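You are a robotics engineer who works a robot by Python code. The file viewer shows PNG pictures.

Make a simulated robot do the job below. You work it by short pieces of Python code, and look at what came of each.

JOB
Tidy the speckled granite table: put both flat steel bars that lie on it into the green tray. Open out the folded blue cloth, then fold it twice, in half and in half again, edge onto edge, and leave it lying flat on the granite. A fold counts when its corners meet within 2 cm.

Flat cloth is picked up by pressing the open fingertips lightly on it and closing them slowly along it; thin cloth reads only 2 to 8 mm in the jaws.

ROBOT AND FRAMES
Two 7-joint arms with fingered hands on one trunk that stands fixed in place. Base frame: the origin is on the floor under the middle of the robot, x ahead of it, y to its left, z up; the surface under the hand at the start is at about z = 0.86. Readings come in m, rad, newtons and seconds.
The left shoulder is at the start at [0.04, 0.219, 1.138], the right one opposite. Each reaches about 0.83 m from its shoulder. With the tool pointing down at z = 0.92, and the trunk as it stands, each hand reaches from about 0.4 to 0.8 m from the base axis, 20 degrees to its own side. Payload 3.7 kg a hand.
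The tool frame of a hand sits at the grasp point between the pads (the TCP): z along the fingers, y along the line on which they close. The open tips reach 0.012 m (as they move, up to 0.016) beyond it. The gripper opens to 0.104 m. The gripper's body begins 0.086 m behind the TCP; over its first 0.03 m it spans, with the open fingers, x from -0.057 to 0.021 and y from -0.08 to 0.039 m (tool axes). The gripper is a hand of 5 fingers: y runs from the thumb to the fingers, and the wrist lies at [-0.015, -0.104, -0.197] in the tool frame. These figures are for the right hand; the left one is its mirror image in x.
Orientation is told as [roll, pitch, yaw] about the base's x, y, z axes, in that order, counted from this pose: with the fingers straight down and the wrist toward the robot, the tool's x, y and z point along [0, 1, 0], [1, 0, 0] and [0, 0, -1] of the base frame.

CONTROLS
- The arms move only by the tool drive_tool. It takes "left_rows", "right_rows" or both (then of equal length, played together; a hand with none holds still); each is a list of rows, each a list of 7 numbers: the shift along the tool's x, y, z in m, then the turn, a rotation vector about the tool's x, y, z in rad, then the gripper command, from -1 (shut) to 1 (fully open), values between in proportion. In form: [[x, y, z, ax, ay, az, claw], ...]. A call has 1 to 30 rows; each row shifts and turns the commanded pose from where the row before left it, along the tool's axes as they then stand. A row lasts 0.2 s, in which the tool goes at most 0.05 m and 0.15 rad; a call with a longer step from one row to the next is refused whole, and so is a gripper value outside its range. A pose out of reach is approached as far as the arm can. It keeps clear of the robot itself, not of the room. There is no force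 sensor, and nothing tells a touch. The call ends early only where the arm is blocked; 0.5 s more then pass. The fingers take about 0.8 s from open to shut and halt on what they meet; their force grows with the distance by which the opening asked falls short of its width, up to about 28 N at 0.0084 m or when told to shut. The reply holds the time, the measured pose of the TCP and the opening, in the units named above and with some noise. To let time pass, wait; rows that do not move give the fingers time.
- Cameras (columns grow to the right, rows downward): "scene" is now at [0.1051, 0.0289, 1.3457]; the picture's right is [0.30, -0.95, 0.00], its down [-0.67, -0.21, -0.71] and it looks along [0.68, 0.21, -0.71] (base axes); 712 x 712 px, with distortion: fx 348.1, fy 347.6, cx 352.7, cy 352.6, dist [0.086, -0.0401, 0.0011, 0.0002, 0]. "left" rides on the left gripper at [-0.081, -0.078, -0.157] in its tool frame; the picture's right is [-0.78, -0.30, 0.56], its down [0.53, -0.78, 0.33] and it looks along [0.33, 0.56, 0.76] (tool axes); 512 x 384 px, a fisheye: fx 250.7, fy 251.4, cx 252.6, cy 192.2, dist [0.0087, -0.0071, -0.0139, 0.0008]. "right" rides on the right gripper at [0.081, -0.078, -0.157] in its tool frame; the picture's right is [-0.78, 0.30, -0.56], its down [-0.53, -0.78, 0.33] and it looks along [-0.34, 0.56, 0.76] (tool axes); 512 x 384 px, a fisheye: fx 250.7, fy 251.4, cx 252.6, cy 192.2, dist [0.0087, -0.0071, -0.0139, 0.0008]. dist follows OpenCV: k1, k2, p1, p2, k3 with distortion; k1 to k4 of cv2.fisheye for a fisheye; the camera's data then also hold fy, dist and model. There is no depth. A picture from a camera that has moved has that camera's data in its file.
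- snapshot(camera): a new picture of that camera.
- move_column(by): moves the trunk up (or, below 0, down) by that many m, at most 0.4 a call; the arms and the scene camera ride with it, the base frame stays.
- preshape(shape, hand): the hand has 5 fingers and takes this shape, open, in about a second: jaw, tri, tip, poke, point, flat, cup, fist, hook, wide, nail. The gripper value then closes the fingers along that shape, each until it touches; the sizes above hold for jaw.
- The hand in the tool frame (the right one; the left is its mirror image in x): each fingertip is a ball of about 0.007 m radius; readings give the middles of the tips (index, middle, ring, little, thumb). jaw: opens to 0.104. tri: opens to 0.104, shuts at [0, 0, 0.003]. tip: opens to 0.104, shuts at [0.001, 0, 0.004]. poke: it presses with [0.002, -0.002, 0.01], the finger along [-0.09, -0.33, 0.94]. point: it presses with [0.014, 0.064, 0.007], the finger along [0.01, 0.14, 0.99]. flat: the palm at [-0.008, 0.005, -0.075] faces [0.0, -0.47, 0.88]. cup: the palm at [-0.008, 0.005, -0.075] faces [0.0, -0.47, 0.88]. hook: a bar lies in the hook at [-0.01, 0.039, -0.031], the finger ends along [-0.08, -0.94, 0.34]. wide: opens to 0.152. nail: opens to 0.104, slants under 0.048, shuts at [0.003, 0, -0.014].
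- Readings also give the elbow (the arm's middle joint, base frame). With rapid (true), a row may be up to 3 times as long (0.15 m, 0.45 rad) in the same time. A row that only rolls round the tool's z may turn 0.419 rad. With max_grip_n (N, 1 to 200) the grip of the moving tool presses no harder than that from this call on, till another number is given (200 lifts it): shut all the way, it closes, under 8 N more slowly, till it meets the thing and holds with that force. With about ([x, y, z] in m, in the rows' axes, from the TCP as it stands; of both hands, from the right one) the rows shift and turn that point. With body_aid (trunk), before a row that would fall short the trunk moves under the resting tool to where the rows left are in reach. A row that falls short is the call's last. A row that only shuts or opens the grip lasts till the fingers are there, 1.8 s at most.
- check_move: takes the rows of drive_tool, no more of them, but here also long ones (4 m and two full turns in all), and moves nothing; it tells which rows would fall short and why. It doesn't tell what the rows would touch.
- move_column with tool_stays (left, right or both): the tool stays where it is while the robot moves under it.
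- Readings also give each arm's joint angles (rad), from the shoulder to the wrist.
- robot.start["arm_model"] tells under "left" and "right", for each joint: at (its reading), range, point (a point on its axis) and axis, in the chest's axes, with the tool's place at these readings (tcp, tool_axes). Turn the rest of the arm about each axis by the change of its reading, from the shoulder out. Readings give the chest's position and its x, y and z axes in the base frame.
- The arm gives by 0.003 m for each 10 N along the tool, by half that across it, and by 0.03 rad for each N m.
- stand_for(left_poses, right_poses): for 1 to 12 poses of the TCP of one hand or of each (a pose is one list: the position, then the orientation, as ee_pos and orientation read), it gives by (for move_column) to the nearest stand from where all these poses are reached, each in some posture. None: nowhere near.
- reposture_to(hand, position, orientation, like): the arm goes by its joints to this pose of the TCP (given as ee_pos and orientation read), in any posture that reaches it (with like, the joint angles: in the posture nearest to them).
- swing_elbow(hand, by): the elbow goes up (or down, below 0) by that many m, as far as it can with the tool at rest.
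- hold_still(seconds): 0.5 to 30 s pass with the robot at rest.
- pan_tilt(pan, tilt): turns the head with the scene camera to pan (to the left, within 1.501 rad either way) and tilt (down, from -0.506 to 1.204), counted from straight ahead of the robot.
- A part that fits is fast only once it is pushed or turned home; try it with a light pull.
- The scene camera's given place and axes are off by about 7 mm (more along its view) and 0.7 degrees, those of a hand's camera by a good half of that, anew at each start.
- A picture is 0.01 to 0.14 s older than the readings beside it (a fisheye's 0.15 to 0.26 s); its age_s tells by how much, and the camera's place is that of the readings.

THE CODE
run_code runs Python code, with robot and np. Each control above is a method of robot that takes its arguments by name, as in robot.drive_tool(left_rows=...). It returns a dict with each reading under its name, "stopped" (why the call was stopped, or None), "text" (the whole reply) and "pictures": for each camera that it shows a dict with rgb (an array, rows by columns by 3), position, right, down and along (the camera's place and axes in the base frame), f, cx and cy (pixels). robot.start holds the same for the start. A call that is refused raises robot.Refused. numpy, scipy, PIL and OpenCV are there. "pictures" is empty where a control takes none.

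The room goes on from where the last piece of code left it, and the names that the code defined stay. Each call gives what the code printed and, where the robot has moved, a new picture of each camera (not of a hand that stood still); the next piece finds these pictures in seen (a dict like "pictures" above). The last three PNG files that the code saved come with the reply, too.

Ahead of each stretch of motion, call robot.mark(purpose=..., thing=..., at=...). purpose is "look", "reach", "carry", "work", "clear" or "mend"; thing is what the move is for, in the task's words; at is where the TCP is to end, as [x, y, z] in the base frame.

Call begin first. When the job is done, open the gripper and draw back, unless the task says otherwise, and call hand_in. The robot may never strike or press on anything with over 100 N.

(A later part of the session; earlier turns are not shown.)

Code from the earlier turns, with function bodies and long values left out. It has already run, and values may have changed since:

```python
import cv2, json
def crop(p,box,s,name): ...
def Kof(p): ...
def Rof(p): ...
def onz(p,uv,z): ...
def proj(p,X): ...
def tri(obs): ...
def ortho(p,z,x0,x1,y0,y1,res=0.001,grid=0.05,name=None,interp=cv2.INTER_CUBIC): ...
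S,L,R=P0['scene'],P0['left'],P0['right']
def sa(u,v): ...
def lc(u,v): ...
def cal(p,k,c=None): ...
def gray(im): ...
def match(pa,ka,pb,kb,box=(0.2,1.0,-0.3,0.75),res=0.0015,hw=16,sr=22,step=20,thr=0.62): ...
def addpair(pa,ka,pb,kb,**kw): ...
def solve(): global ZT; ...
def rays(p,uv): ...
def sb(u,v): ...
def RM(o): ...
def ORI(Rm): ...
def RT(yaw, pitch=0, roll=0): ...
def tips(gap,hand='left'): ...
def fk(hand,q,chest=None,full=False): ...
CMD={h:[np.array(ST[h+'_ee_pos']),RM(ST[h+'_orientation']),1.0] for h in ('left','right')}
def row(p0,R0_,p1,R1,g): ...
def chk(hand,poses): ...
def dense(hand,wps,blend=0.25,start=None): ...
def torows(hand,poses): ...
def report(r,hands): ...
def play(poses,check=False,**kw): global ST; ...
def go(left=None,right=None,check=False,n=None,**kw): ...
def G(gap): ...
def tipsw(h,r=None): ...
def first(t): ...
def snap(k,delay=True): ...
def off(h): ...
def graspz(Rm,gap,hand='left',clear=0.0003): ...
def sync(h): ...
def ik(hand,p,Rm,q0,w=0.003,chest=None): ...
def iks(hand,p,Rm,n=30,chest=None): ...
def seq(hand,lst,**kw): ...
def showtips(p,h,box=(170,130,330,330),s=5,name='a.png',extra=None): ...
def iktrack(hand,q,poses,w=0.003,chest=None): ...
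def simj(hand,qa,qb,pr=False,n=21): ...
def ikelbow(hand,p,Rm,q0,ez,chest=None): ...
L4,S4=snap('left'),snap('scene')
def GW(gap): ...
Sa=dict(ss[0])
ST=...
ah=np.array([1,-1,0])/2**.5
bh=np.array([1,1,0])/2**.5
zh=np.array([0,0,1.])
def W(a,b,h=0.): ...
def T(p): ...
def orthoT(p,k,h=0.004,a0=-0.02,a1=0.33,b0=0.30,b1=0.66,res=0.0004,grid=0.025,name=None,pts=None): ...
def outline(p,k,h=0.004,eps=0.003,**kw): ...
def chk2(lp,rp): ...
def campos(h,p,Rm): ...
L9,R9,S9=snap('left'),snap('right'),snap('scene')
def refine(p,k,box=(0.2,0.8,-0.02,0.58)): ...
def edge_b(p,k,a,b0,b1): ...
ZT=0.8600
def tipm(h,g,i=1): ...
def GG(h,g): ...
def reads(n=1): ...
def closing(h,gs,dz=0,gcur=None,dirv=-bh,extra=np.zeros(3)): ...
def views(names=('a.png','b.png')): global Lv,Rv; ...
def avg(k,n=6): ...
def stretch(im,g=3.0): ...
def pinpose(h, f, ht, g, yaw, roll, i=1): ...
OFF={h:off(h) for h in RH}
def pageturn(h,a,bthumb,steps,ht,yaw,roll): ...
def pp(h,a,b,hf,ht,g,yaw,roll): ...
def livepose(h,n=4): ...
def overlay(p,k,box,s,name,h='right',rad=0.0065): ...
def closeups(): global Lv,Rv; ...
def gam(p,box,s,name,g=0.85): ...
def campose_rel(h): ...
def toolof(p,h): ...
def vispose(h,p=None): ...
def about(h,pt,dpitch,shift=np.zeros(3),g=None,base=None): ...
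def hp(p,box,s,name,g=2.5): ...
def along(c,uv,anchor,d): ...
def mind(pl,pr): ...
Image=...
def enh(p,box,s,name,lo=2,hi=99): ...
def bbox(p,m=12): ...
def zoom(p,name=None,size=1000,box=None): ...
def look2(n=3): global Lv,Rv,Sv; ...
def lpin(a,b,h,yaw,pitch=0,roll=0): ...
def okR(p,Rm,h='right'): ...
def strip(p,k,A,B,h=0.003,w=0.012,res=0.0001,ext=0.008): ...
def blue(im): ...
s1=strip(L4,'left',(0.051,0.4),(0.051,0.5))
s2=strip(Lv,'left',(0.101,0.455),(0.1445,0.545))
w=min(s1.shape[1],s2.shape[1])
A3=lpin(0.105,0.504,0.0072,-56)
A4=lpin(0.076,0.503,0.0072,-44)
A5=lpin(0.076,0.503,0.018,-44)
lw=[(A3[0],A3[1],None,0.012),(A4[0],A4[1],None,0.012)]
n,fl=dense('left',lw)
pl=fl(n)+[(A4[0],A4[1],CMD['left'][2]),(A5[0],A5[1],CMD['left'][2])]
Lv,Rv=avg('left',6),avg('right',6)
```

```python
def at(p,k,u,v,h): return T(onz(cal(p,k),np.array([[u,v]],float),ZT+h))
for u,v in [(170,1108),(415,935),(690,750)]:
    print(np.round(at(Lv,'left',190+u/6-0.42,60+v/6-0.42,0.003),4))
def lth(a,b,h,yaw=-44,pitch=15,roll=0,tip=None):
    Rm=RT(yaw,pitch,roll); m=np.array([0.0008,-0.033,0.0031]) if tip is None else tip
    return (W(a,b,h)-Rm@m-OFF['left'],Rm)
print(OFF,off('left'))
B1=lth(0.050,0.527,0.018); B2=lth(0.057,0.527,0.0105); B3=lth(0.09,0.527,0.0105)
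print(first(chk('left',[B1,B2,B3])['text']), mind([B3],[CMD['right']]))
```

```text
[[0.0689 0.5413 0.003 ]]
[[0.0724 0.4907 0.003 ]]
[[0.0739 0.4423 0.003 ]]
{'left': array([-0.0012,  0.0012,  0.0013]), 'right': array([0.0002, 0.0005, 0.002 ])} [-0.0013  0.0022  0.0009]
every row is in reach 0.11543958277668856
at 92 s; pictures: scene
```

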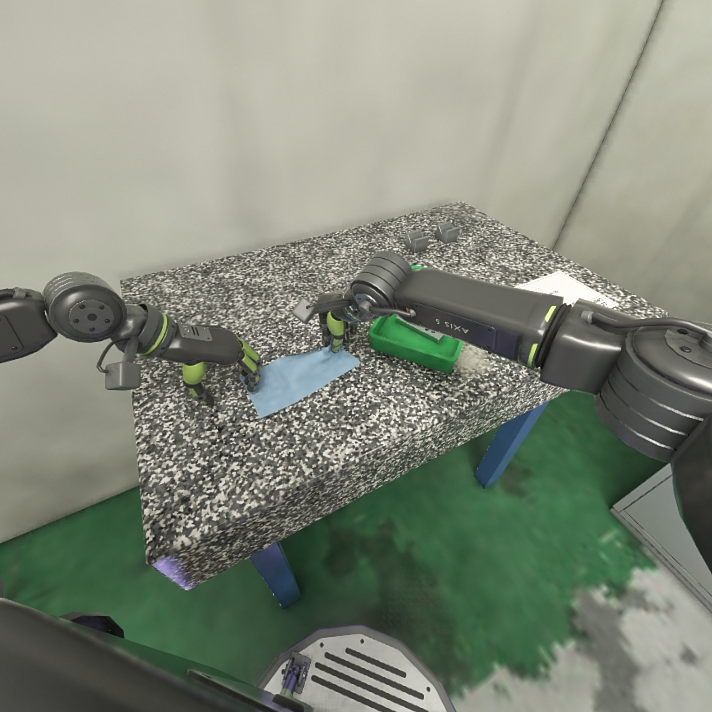

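```python
B1=lth(0.048,0.525,0.020); B2=lth(0.058,0.527,0.0097)
robot.mark(purpose='reach',thing='blue cloth: upper layer at its left corner',at=list(map(float,B2[0])))
r=go(left=[(B1[0],B1[1],None,0.02),(B2[0],B2[1],None,0.006)]); reads()
def live(h,n=10):
    ps=[snap(h) for _ in range(n)]; tt=np.array(ST[h+'_fingertips']); out=[]
    for p in ps:
        pos,Rt=toolof(p,h); out.append(T(pos+tt@Rt.T))
    out=np.array(out); p=dict(ps[-1]); p['rgb']=np.clip(np.mean([s['rgb'] for s in ps],0)+.5,0,255).astype(np.uint8)
    return out.mean(0)*1000,out.std(0)*1000,p
m,s,Lv=live('left'); print(np.round(m,1),np.round(s[4],2))
zoom(Lv,'a.png',1100,(200,200,340,330))
```

```text
left pos [0.4369, 0.3105, 0.8809] err mm [0.2 2.2 0.9] rot [ 0.006 -0.002 -0.005] gap 0.0496 q [0.735, 1.508, -0.99, 1.977, 1.899, -0.524, -0.614] elbow [0.0709, 0.5336, 1.1121]
stopped None clock 93.5 chest [0.0007, 0.003, 1.1317]
left gap 0.0496 
 [[121.4701 523.7806  25.3218]
 [121.2689 539.7814  25.0024]
 [120.1862 557.2453  29.1183]
 [ 58.8353 529.6621   9.6141]]
right gap 0.0 
 [[230.5378 530.9434  17.2449]
 [248.8375 529.282   16.8301]
 [265.1029 525.2536  19.8063]
 [237.3178 516.7986  17.1773]]
[[121.8 522.2  25.7]
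 [121.6 538.2  25.4]
 [120.5 555.6  29.5]
 [119.5 568.8  42.4]
 [ 59.1 528.1  10.1]] [0. 0. 0.]
at 93 s; pictures: scene, left, a.png
```

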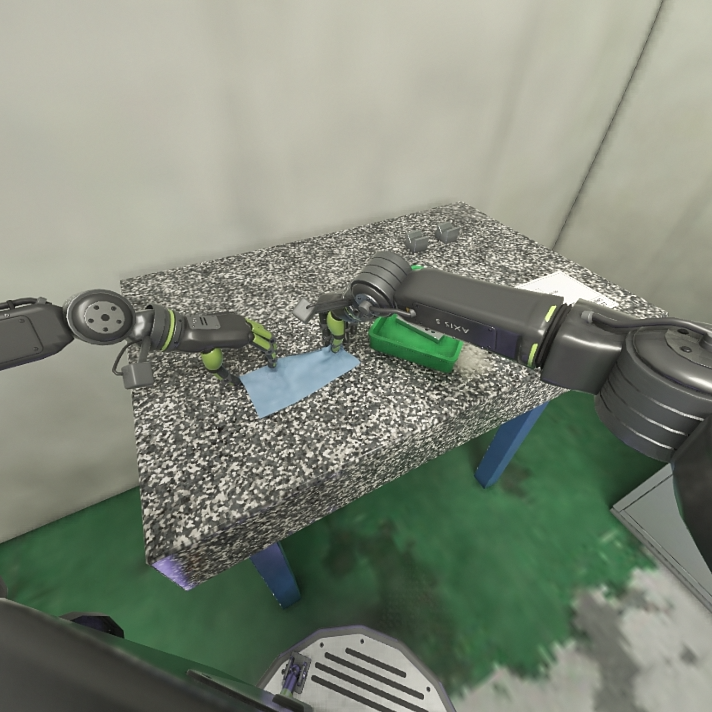

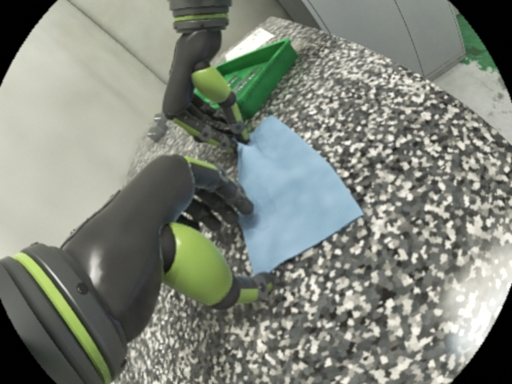

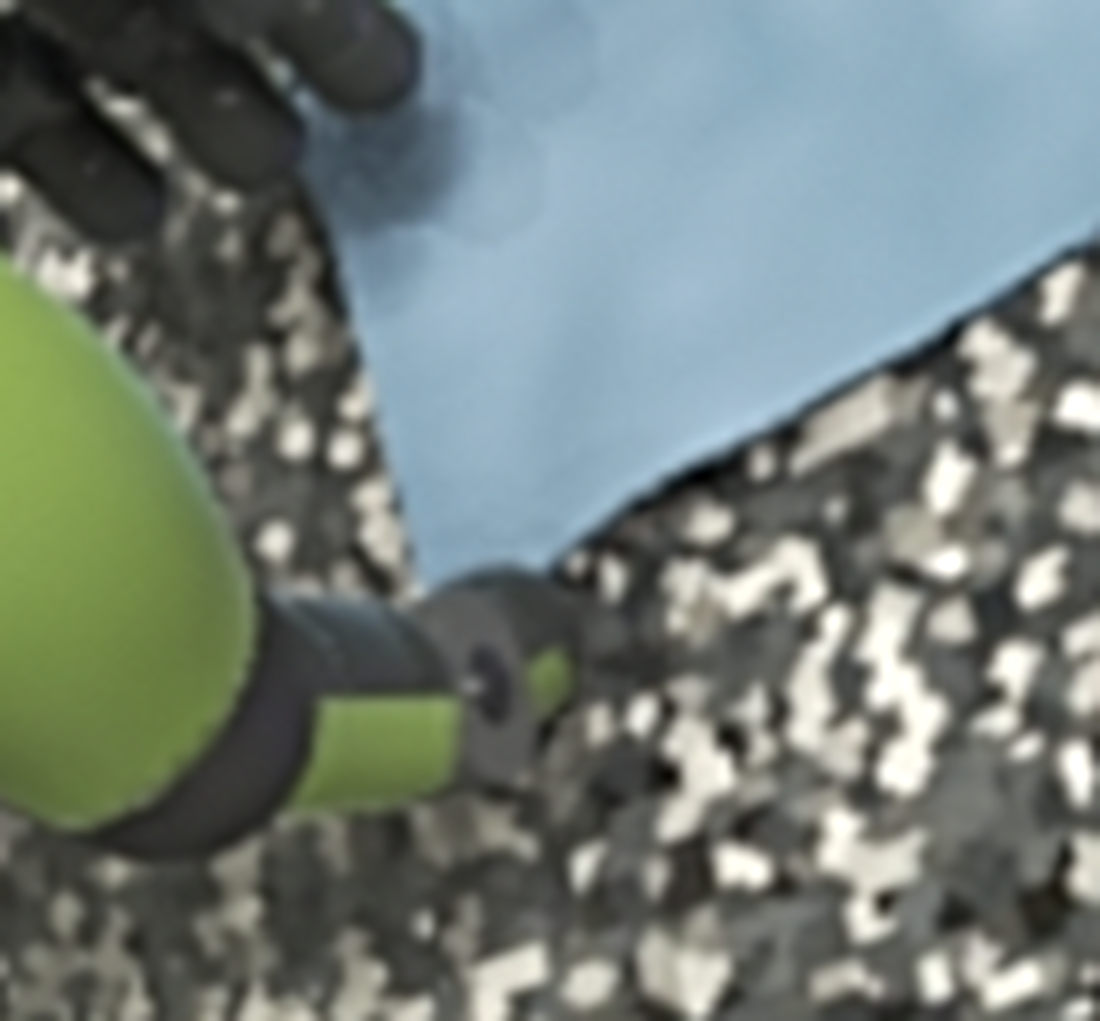

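```python
robot.mark(purpose='work',thing='blue cloth: push the upper layer back',at=list(map(float,lth(0.070,0.527,0.0095)[0])))
r=seq('left',[(*lth(a,0.527,0.0095),None) for a in (0.061,0.064,0.067,0.070)])
m,s,Lv=live('left',5); print(np.round(m[4],1),np.round(T(tipsw('left'))[4]*1000,1))
zoom(Lv,'a.png',1100,(220,170,370,320)); Rv=avg('right',4); orthoT(Rv,'right',0.003,0.04,0.22,0.43,0.58,0.00016,name='b.png');
```

```text
left pos [0.4451, 0.3012, 0.8804] err mm [-0.   1.4  0.6] rot [ 0.005 -0.003 -0.007] gap 0.0496 q [0.752, 1.466, -0.984, 1.967, 1.833, -0.545, -0.552] elbow [0.0824, 0.5344, 1.1016]
stopped None clock 94.7 chest [0.0009, 0.003, 1.1317]
[ 70.  528.1   9.1] [ 70.7 527.3   9.6]
at 95 s; pictures: scene, left, a.png, b.png
```

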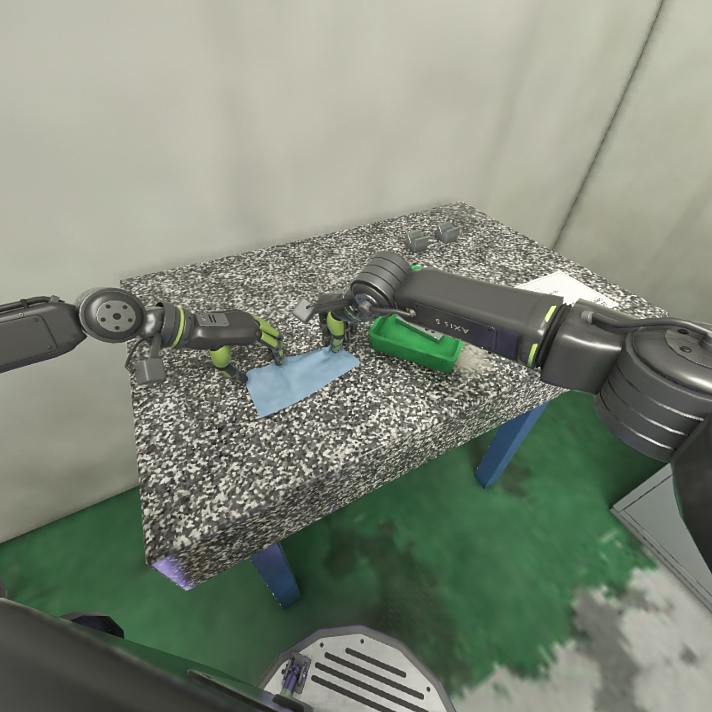

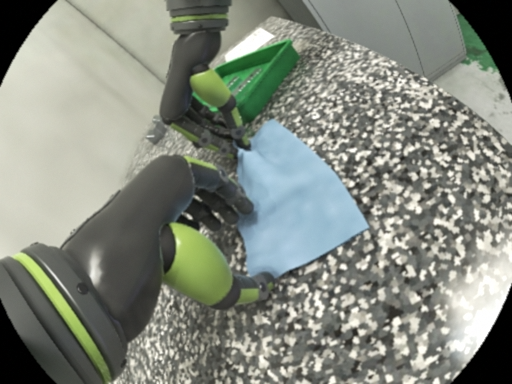

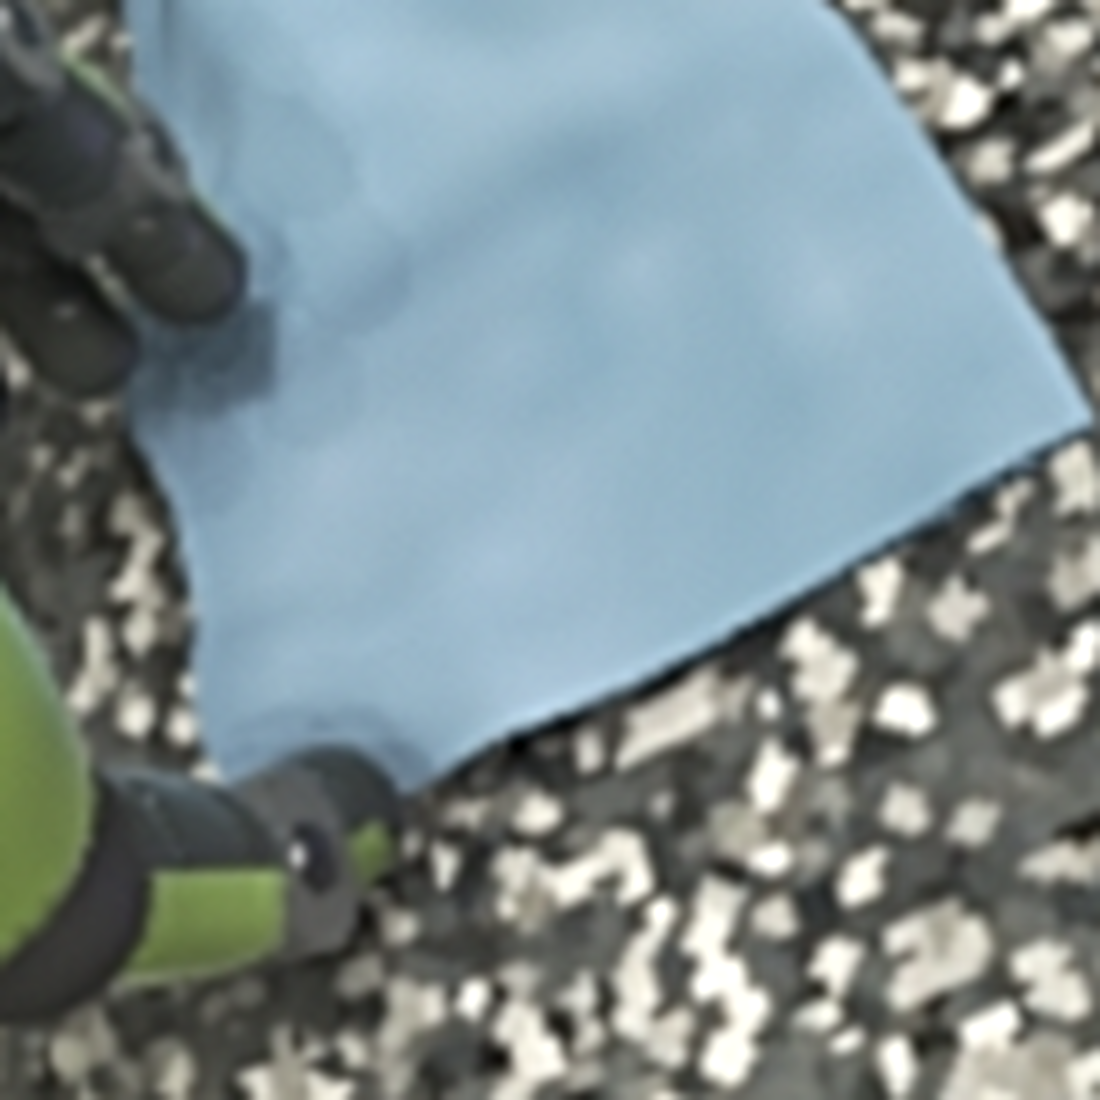

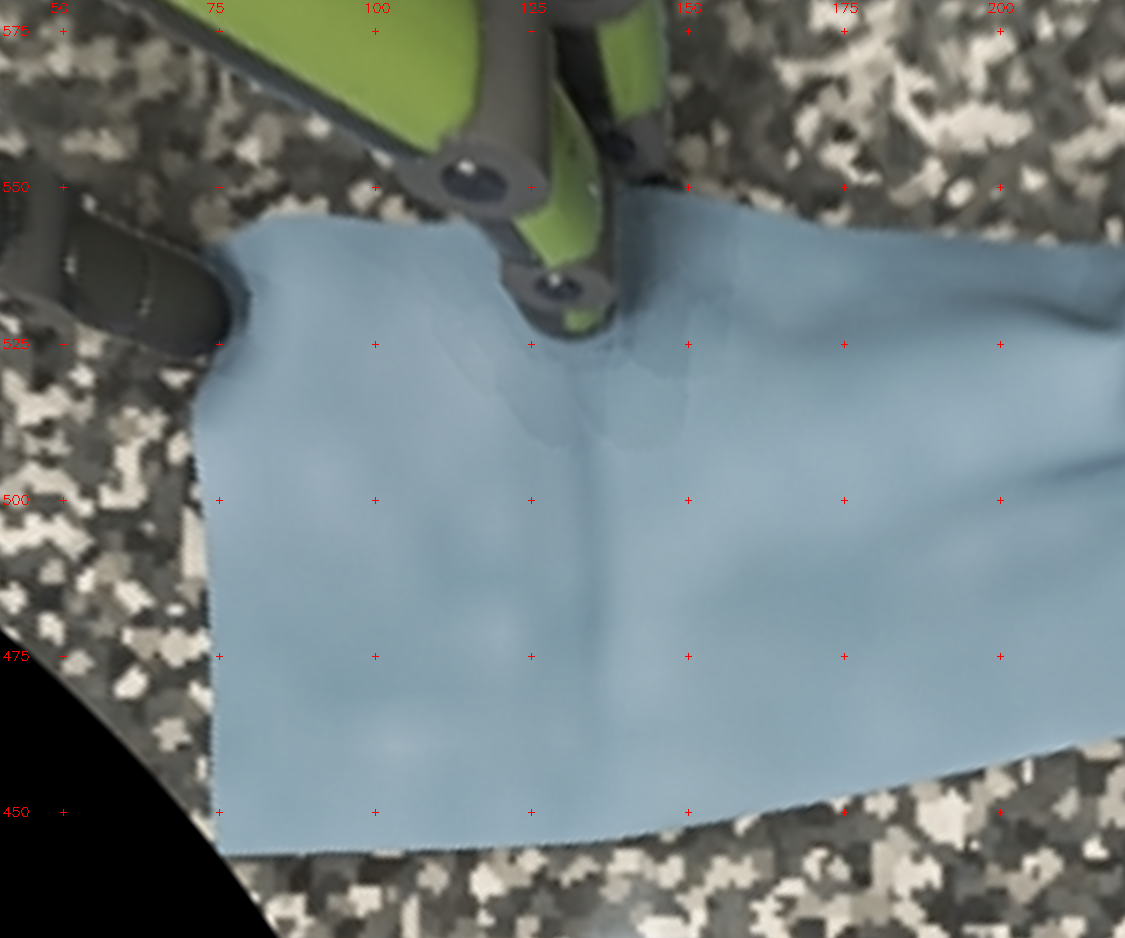

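```python
Lv,Rv,Sv=avg('left',8),avg('right',8),avg('scene',6)
from scipy.ndimage import map_coordinates
def ortho2(q,h,a0,a1,b0,b1,res):
    As=np.arange(a0,a1,res); Bs=np.arange(b1,b0,-res); B_,A_=np.meshgrid(Bs,As,indexing='ij')
    X=A_.reshape(-1,1)*ah+B_.reshape(-1,1)*bh+(ZT+h)*zh
    uv=proj(q,X).astype(np.float32).reshape(A_.shape+(2,)); return cv2.remap(q['rgb'],uv[...,0],uv[...,1],cv2.INTER_CUBIC)
Lq,Rq=refine(Lv,'left'),refine(Rv,'right')
box=(0.045,0.115,0.425,0.55); res=0.00012
A=ortho2(Lq,0,*box,res); B=ortho2(Rq,0,*box,res)
Image.fromarray(np.hstack([A,B])).save('a.png'); print(T(Lq['position']),T(Rq['position']))
```

```text
[-0.0132  0.4447  0.1525] [0.1643 0.4406 0.1782]
at 95 s; pictures: a.png
```

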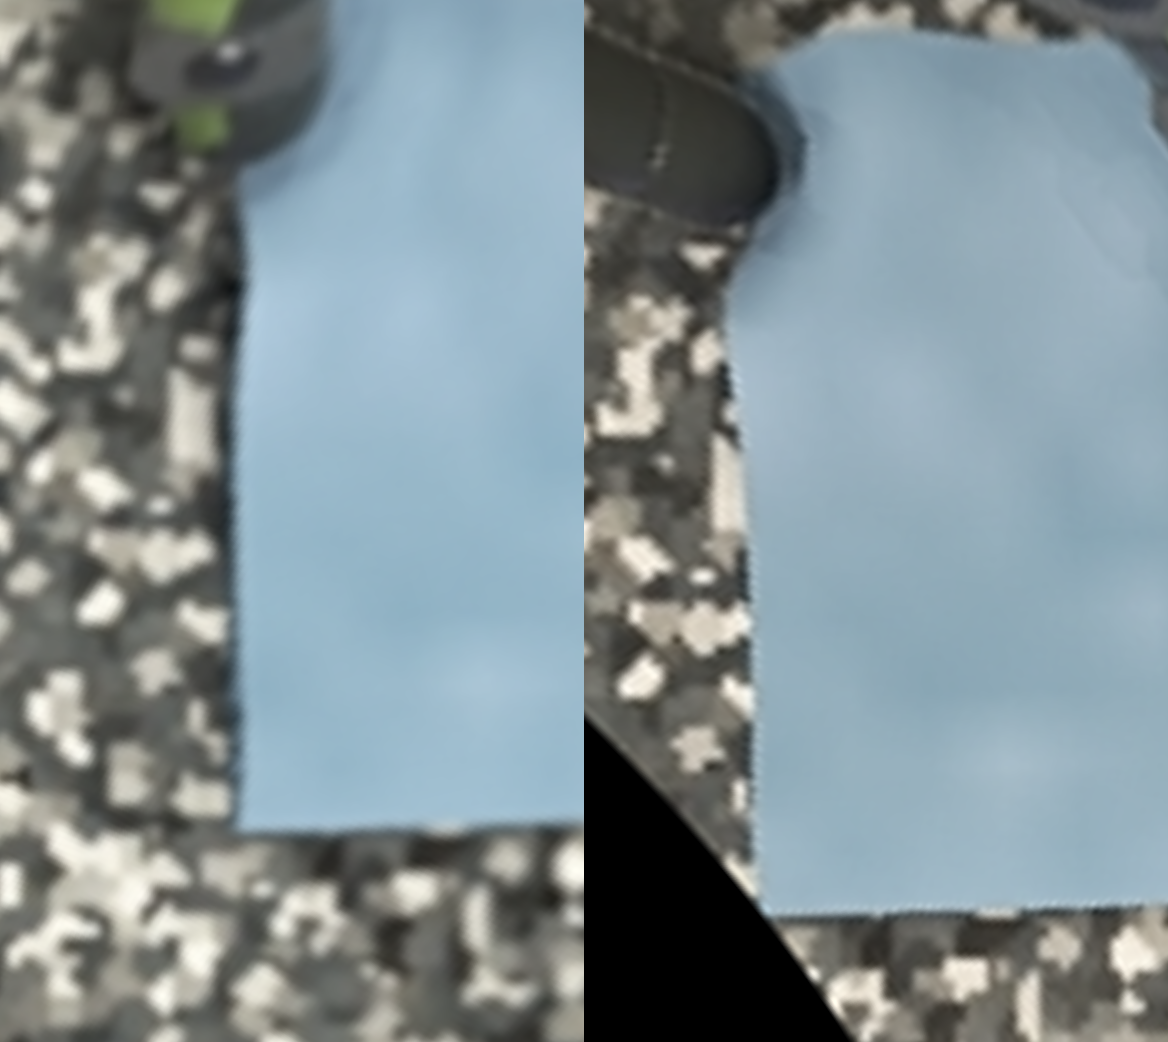

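```python
Lp_,Rp_=Lv,Rv
robot.mark(purpose='work',thing='blue cloth: push the upper layer back',at=list(map(float,lth(0.080,0.527,0.0107)[0])))
r=seq('left',[(*lth(a,0.527,h),None) for a,h in ((0.0725,0.0101),(0.075,0.0105),(0.0775,0.0107),(0.080,0.0107))])
m,s,Lv=live('left',5); print(np.round(m[4],1),np.round(T(tipsw('left'))[4]*1000,1))
zoom(Lv,'a.png',1100,(220,180,380,330)); Rv=avg('right',4); orthoT(Rv,'right',0.003,0.04,0.22,0.43,0.58,0.00016,name='b.png');
```

```text
left pos [0.4523, 0.2946, 0.882] err mm [0.1 1.9 1. ] rot [ 0.005 -0.003 -0.007] gap 0.0495 q [0.77, 1.431, -0.983, 1.96, 1.777, -0.564, -0.497] elbow [0.0901, 0.5334, 1.097]
stopped None clock 96.0 chest [0.001, 0.003, 1.1317]
[ 81.5 526.   10.8] [ 80.5 527.8  11.2]
at 96 s; pictures: scene, left, a.png, b.png
```

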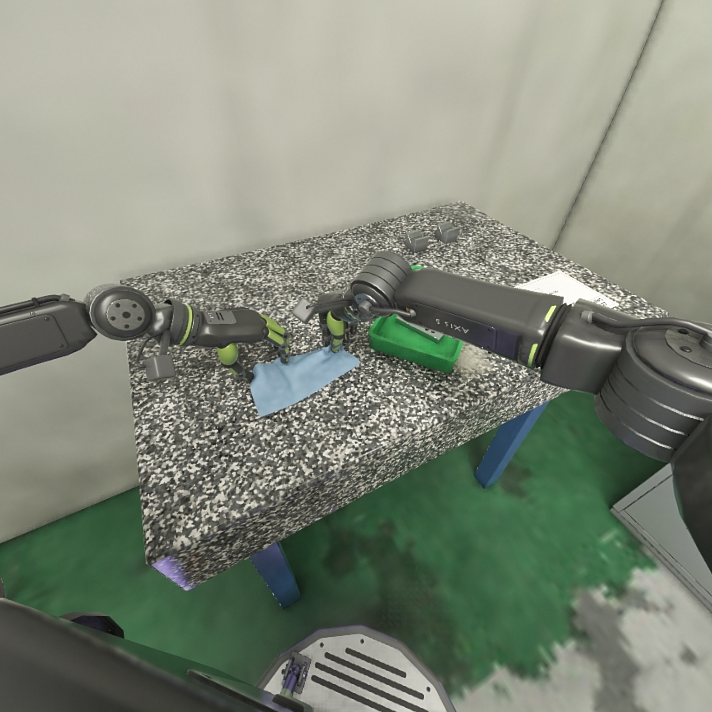

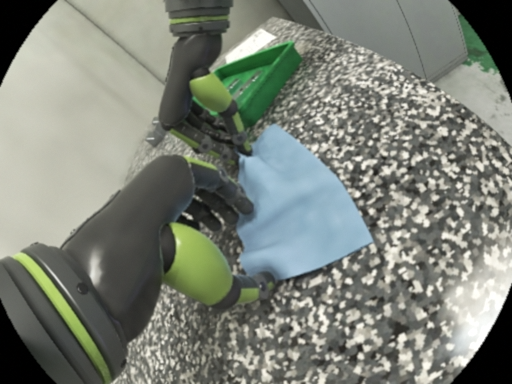

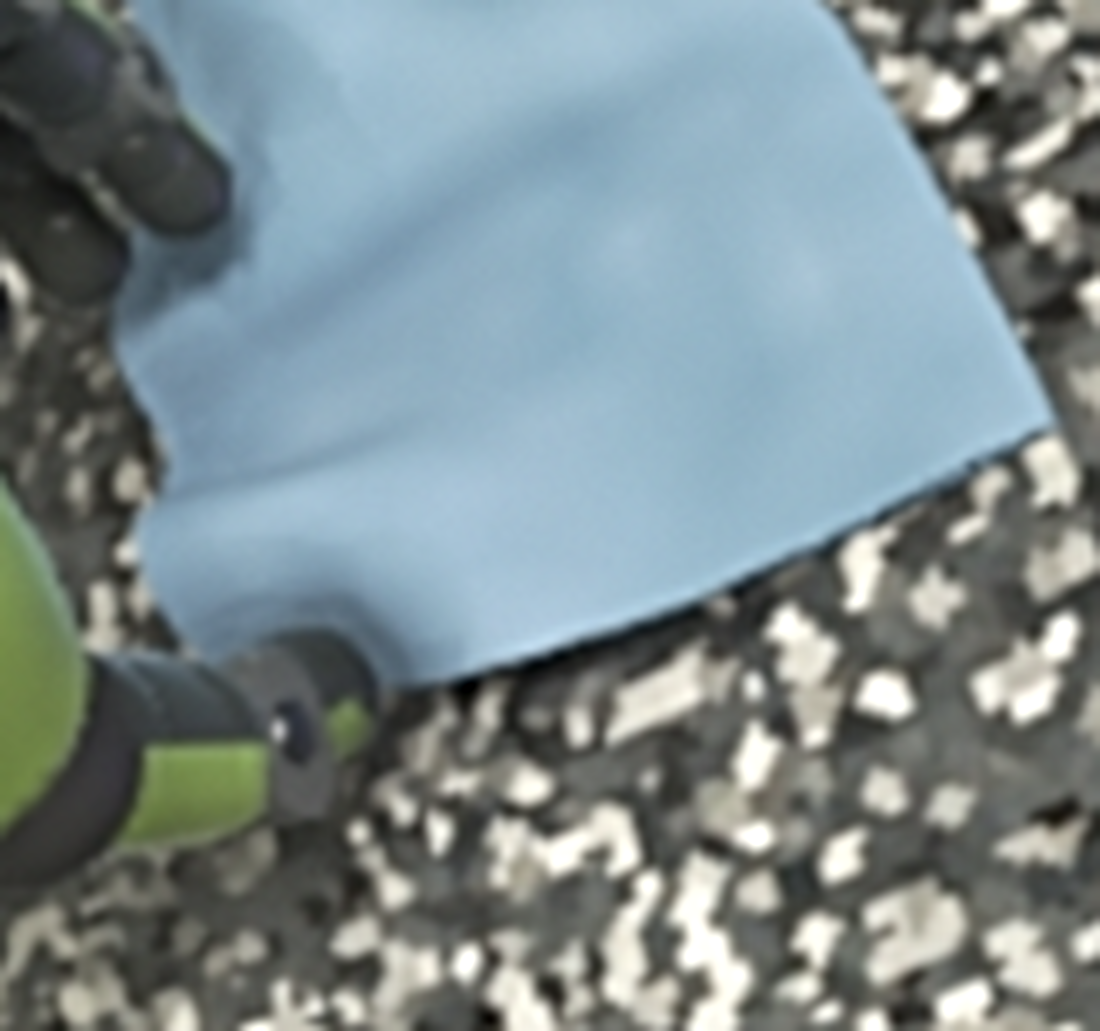

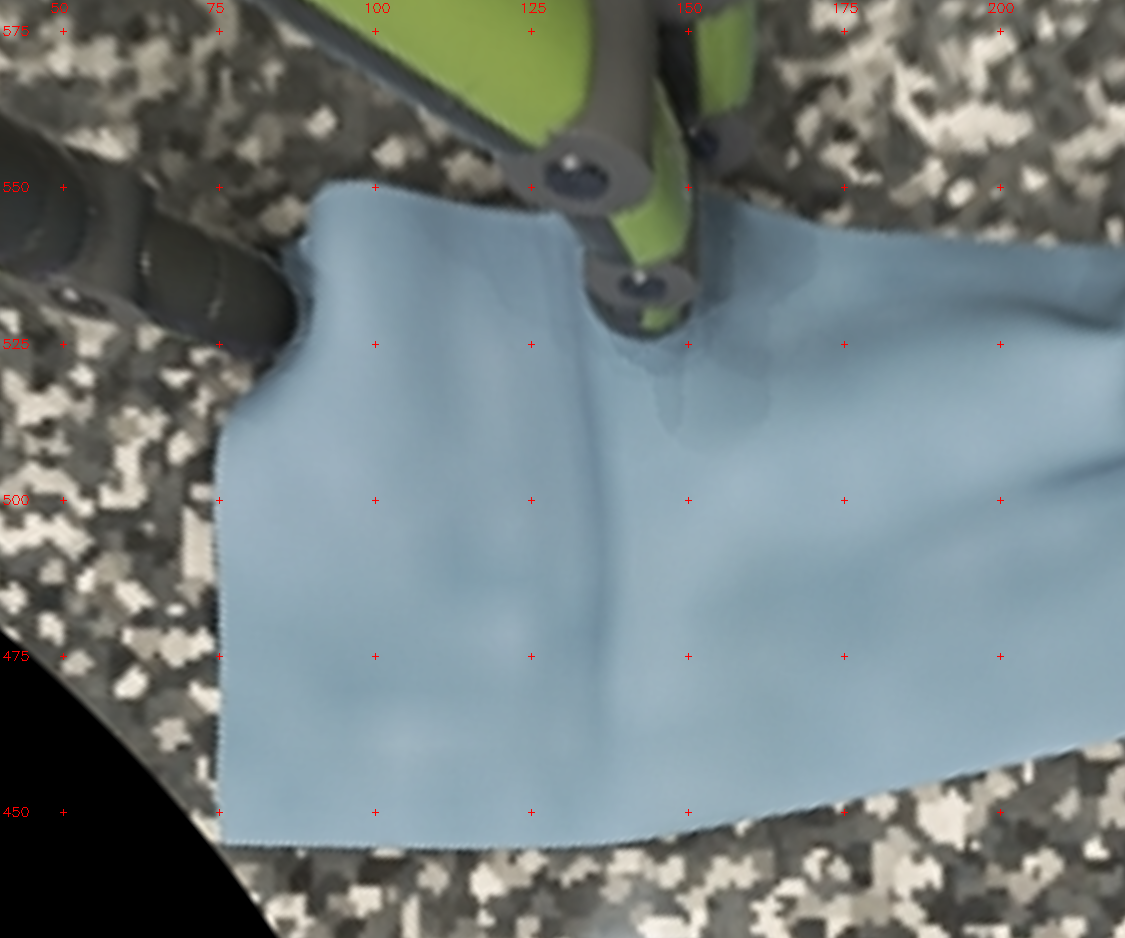

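```python
robot.mark(purpose='work',thing='blue cloth: rub the upper layer up',at=list(map(float,lth(0.083,0.527,0.0155)[0])))
r=seq('left',[(*lth(a,0.527,h),None) for a,h in ((0.081,0.0123),(0.082,0.0139),(0.083,0.0155))])
def lookL(n=5):
    global Lv,Rv,Sv
    m,s,Lv=live('left',n); print(np.round(m[4],1),np.round(T(tipsw('left'))[4]*1000,1))
    zoom(Lv,'a.png',1100,(215,200,355,330)); Rv=avg('right',n); orthoT(Rv,'right',0.003,0.04,0.22,0.43,0.58,0.00016,name='b.png')
    Sv=avg('scene',n); zoom(Sv,'c.png',1000,(225,340,305,420))
lookL()
```

```text
left pos [0.4553, 0.2926, 0.8857] err mm [ 1.   2.  -0.1] rot [ 0.005 -0.003 -0.007] gap 0.0495 q [0.78, 1.424, -0.977, 1.96, 1.765, -0.578, -0.48] elbow [0.0909, 0.5308, 1.0942]
stopped None clock 96.7 chest [0.001, 0.0029, 1.1317]
[ 83.1 526.9  15.3] [ 84.  528.5  14.9]
at 97 s; pictures: scene, left, a.png, b.png, c.png
```

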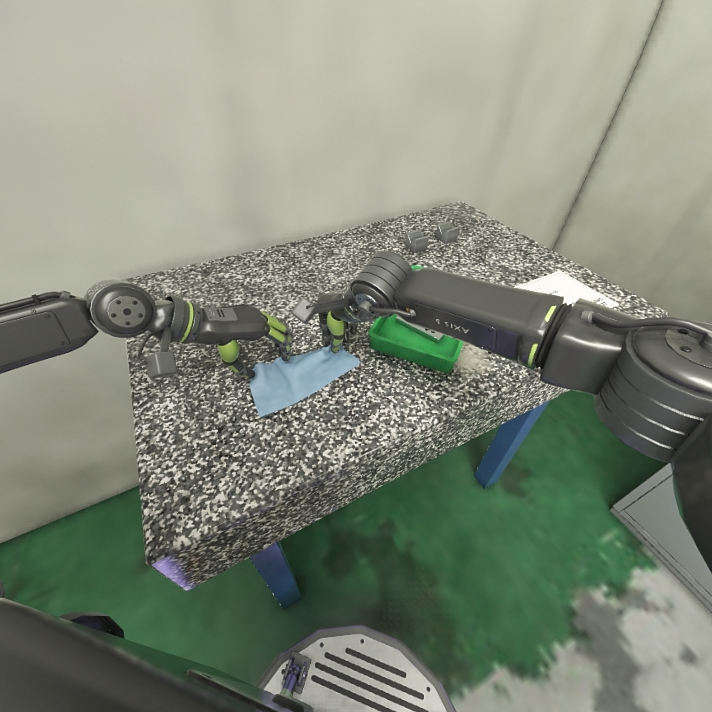

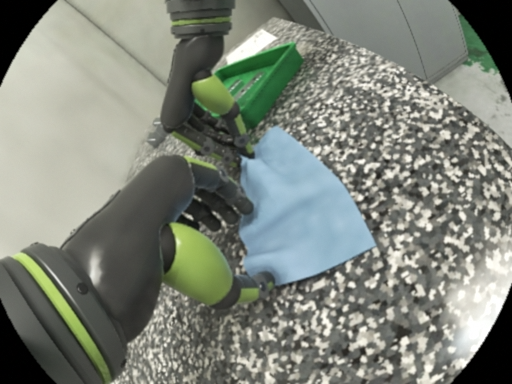

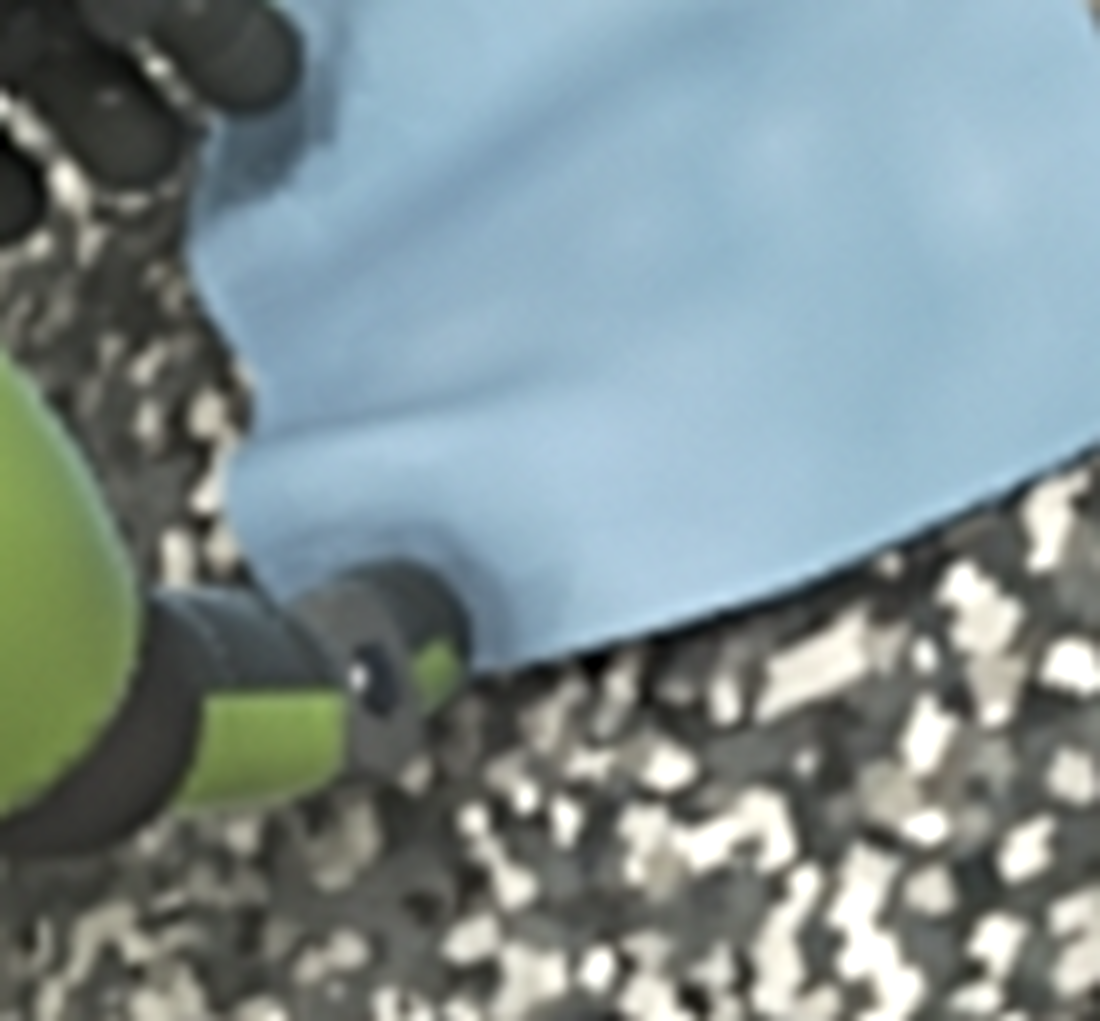

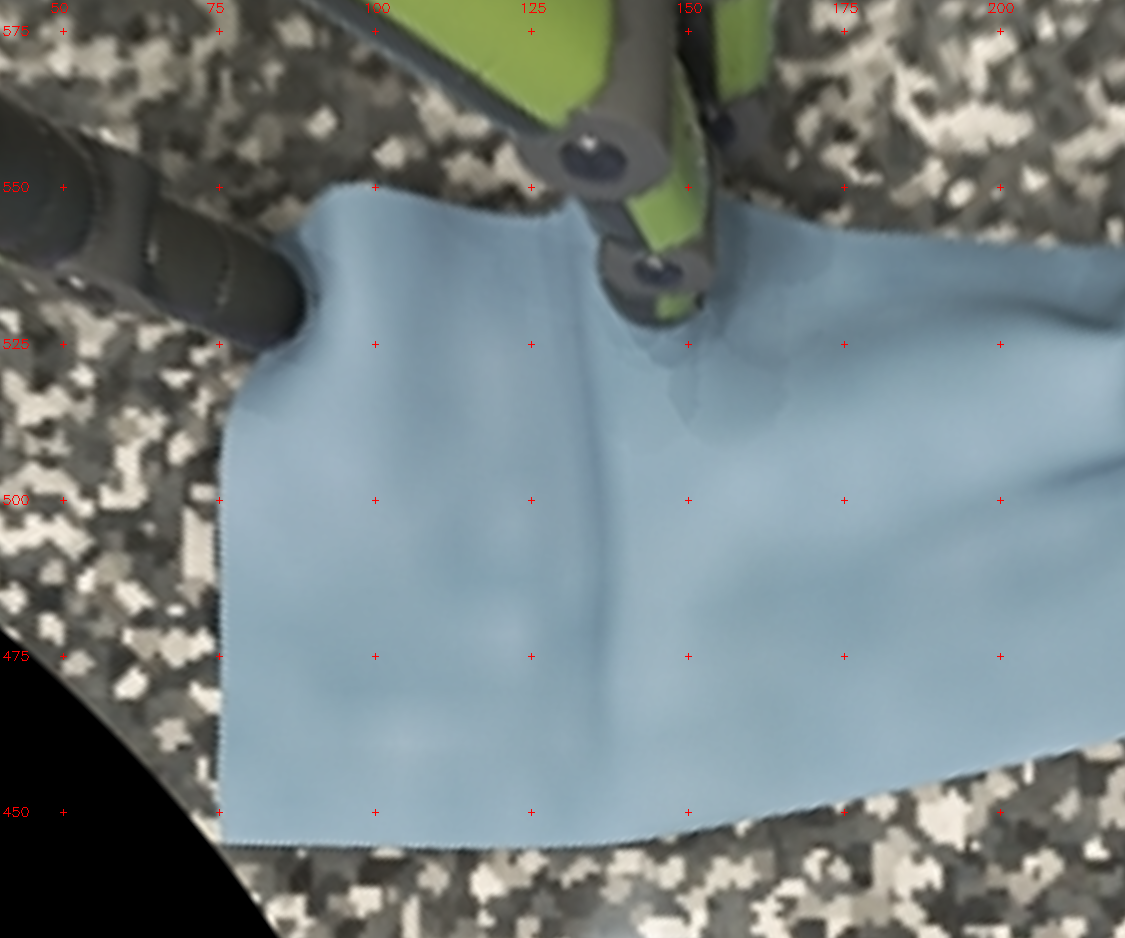

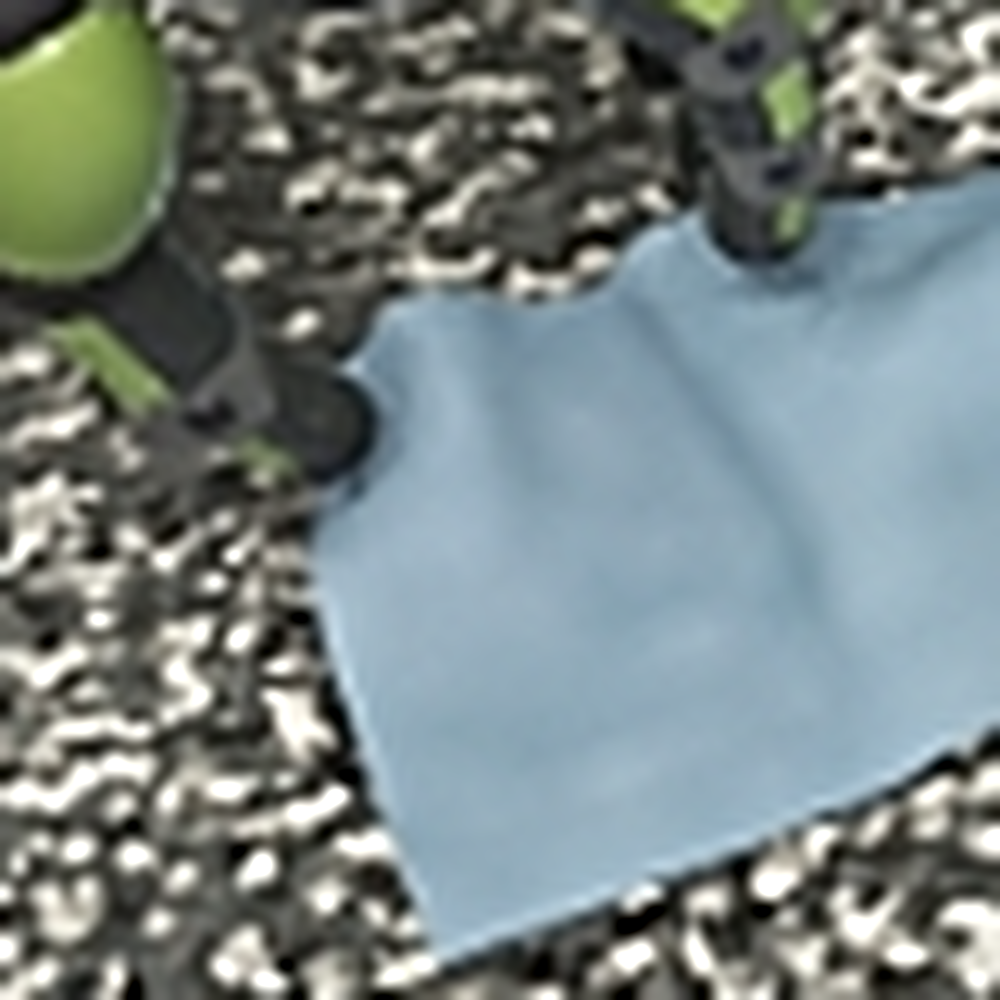

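```python
def reg(p,k,ref,box,res,mask=None):
    # ortho of p at the granite, shifted onto ref by the granite pattern
    q=cal(p,k); a0,a1,b0,b1=box; m=0.012
    A=ortho2(q,0,a0-m,a1+m,b0-m,b1+m,res); g=lambda im:cv2.GaussianBlur(im.astype(np.float32).mean(2),(0,0),2)
    if ref is None: k_=int(round(m/res)); return A[k_:k_+int((b1-b0)/res),k_:k_+int((a1-a0)/res)],np.zeros(2)
    y0,y1,x0,x1=mask; tpl=g(ref)[y0:y1,x0:x1]; c=cv2.matchTemplate(g(A),tpl,cv2.TM_CCOEFF_NORMED); _,mx,_,loc=cv2.minMaxLoc(c)
    ox,oy=loc[0]-x0,loc[1]-y0; M=np.float32([[1,0,-ox],[0,1,-oy]])
    return cv2.warpAffine(A,M,(ref.shape[1],ref.shape[0])),np.array([(ox*res-m)*1000,(oy*res-m)*1000,mx])
box=(0.030,0.062,0.39,0.51); res=0.00012
ref,_=reg(L4,'left',None,box,res); ims=[ref]
for nm,p,k in (('L',L,'left'),('L9',L9,'left'),('R9',R9,'right'),('Sa',Sa,'scene')):
    im,s=reg(p,k,ref,box,res,(620,960,0,150)); ims.append(im); print(nm,np.round(s,2),np.round(T(np.array(p['position'])),3))
Image.fromarray(np.hstack(ims)).save('a.png')
```

```text
L [  1.68 -61.92   0.42] [-0.067  0.448  0.42 ]
L9 [-0.36  0.96  0.45] [0.105 0.377 0.21 ]
R9 [-6.84 10.92  0.5 ] [0.171 0.391 0.212]
Sa [-0.24  0.36  0.51] [0.057 0.093 0.393]
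at 97 s; pictures: a.png
```

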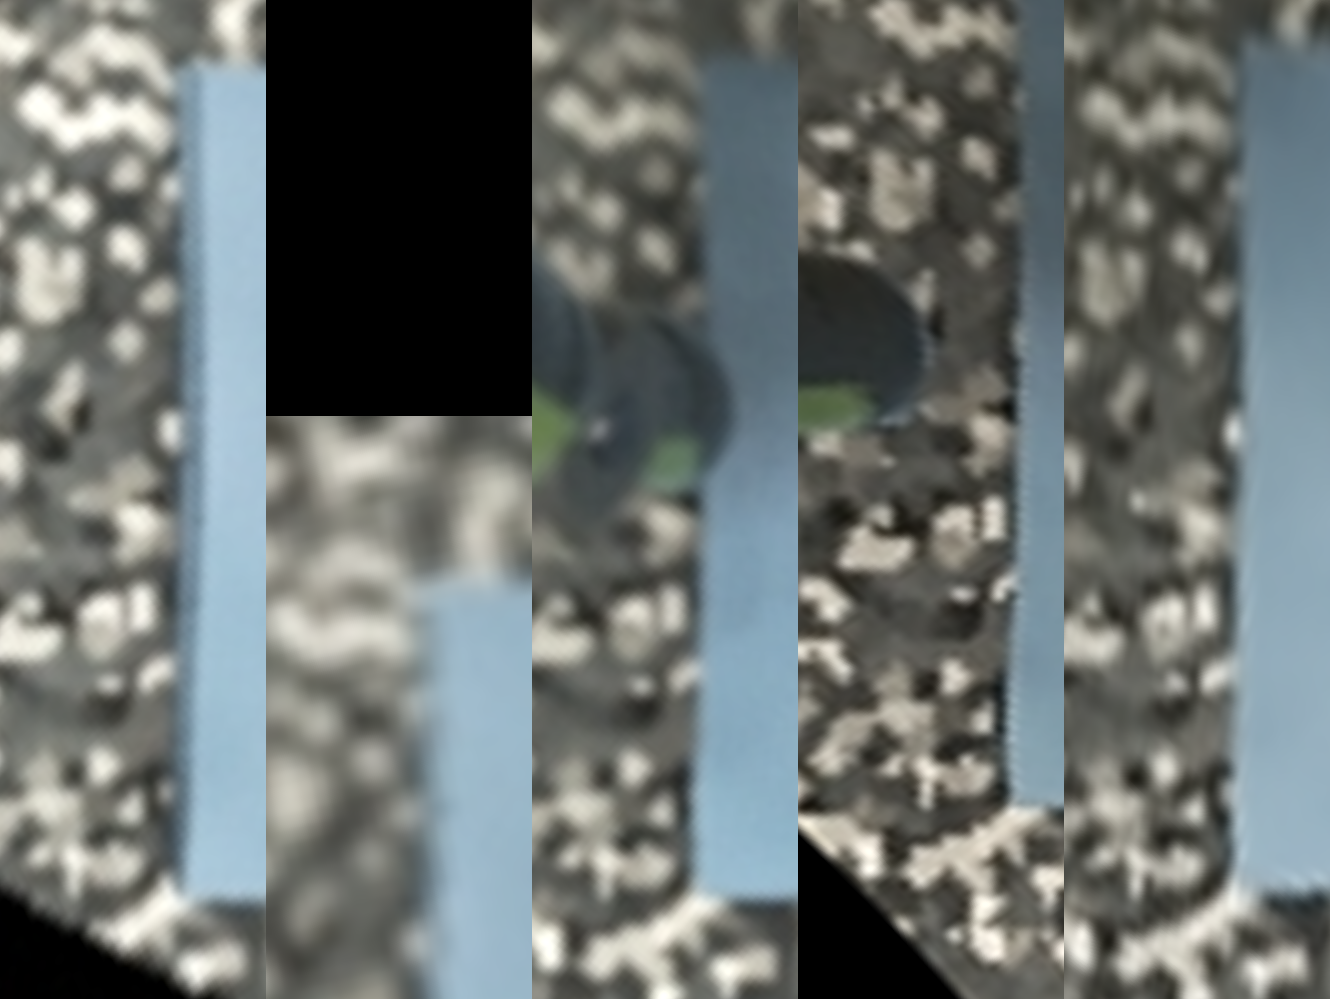

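```python
Lv,Rv,Sv=avg('left',8),avg('right',8),avg('scene',8)
box=(0.052,0.097,0.425,0.545); res=0.00012
ref,_=reg(Lv,'left',None,box,res); ims=[ref]
for nm,p,k in (('R',Rv,'right'),('S',Sv,'scene')):
    im,s=reg(p,k,ref,box,res,(420,720,20,150)); ims.append(im); print(nm,np.round(s,2),np.round(T(np.array(p['position'])),3))
Image.fromarray(np.hstack(ims)).save('a.png'); print(T(np.array(Lv['position'])))
def edge_x(im,y):
    a=im[y-6:y+7].astype(np.float32).mean(0); v=a[:,2]-a[:,0]; thr=0.5*np.median(v[-60:]); i=np.where(v<thr)[0].max(); return i+(thr-v[i])/(v[i+1]-v[i])
cots=[(0.075-T(np.array(p['position']))[0])/T(np.array(p['position']))[2] for p in (Lv,Rv,Sv)]
for y in range(250,850,50):
    xs=[edge_x(im,y) for im in ims]; print(round(0.545-y*res,3),np.round(xs,1),'h',round((xs[0]-xs[1])*0.12/(cots[0]-cots[1]),2))
```

```text
R [-13.92  33.12   1.  ] [0.165 0.441 0.178]
S [-0.96 -0.84  0.97] [0.054 0.096 0.48 ]
[0.0001 0.4436 0.1573]
0.515 [251.4 294.9 221.7] h -5.32
0.509 [240.9 296.9 212.7] h -6.83
0.503 [230.4 299.7 204.5] h -8.46
0.497 [220.9 294.7 200.4] h -9.01
0.491 [213.2 293.7 198.9] h -9.82
0.485 [211.5 294.8 197.1] h -10.17
0.479 [208.  302.3 195.2] h -11.51
Traceback (most recent call last):
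  File "code101", line 11, in <module>
    xs=[edge_x(im,y) for im in ims]; print(round(0.545-y*res,3),np.round(xs,1),'h',round((xs[0]-xs[1])*0.12/(cots[0]-cots[1]),2))
        ~~~~~~^^^^^^
  File "code101", line 8, in edge_x
    a=im[y-6:y+7].astype(np.float32).mean(0); v=a[:,2]-a[:,0]; thr=0.5*np.median(v[-60:]); i=np.where(v<thr)[0].max(); return i+(thr-v[i])/(v[i+1]-v[i])
                                                                                                                                            ~^^^^^
IndexError: index 375 is out of bounds for axis 0 with size 375
at 97 s; pictures: a.png
```

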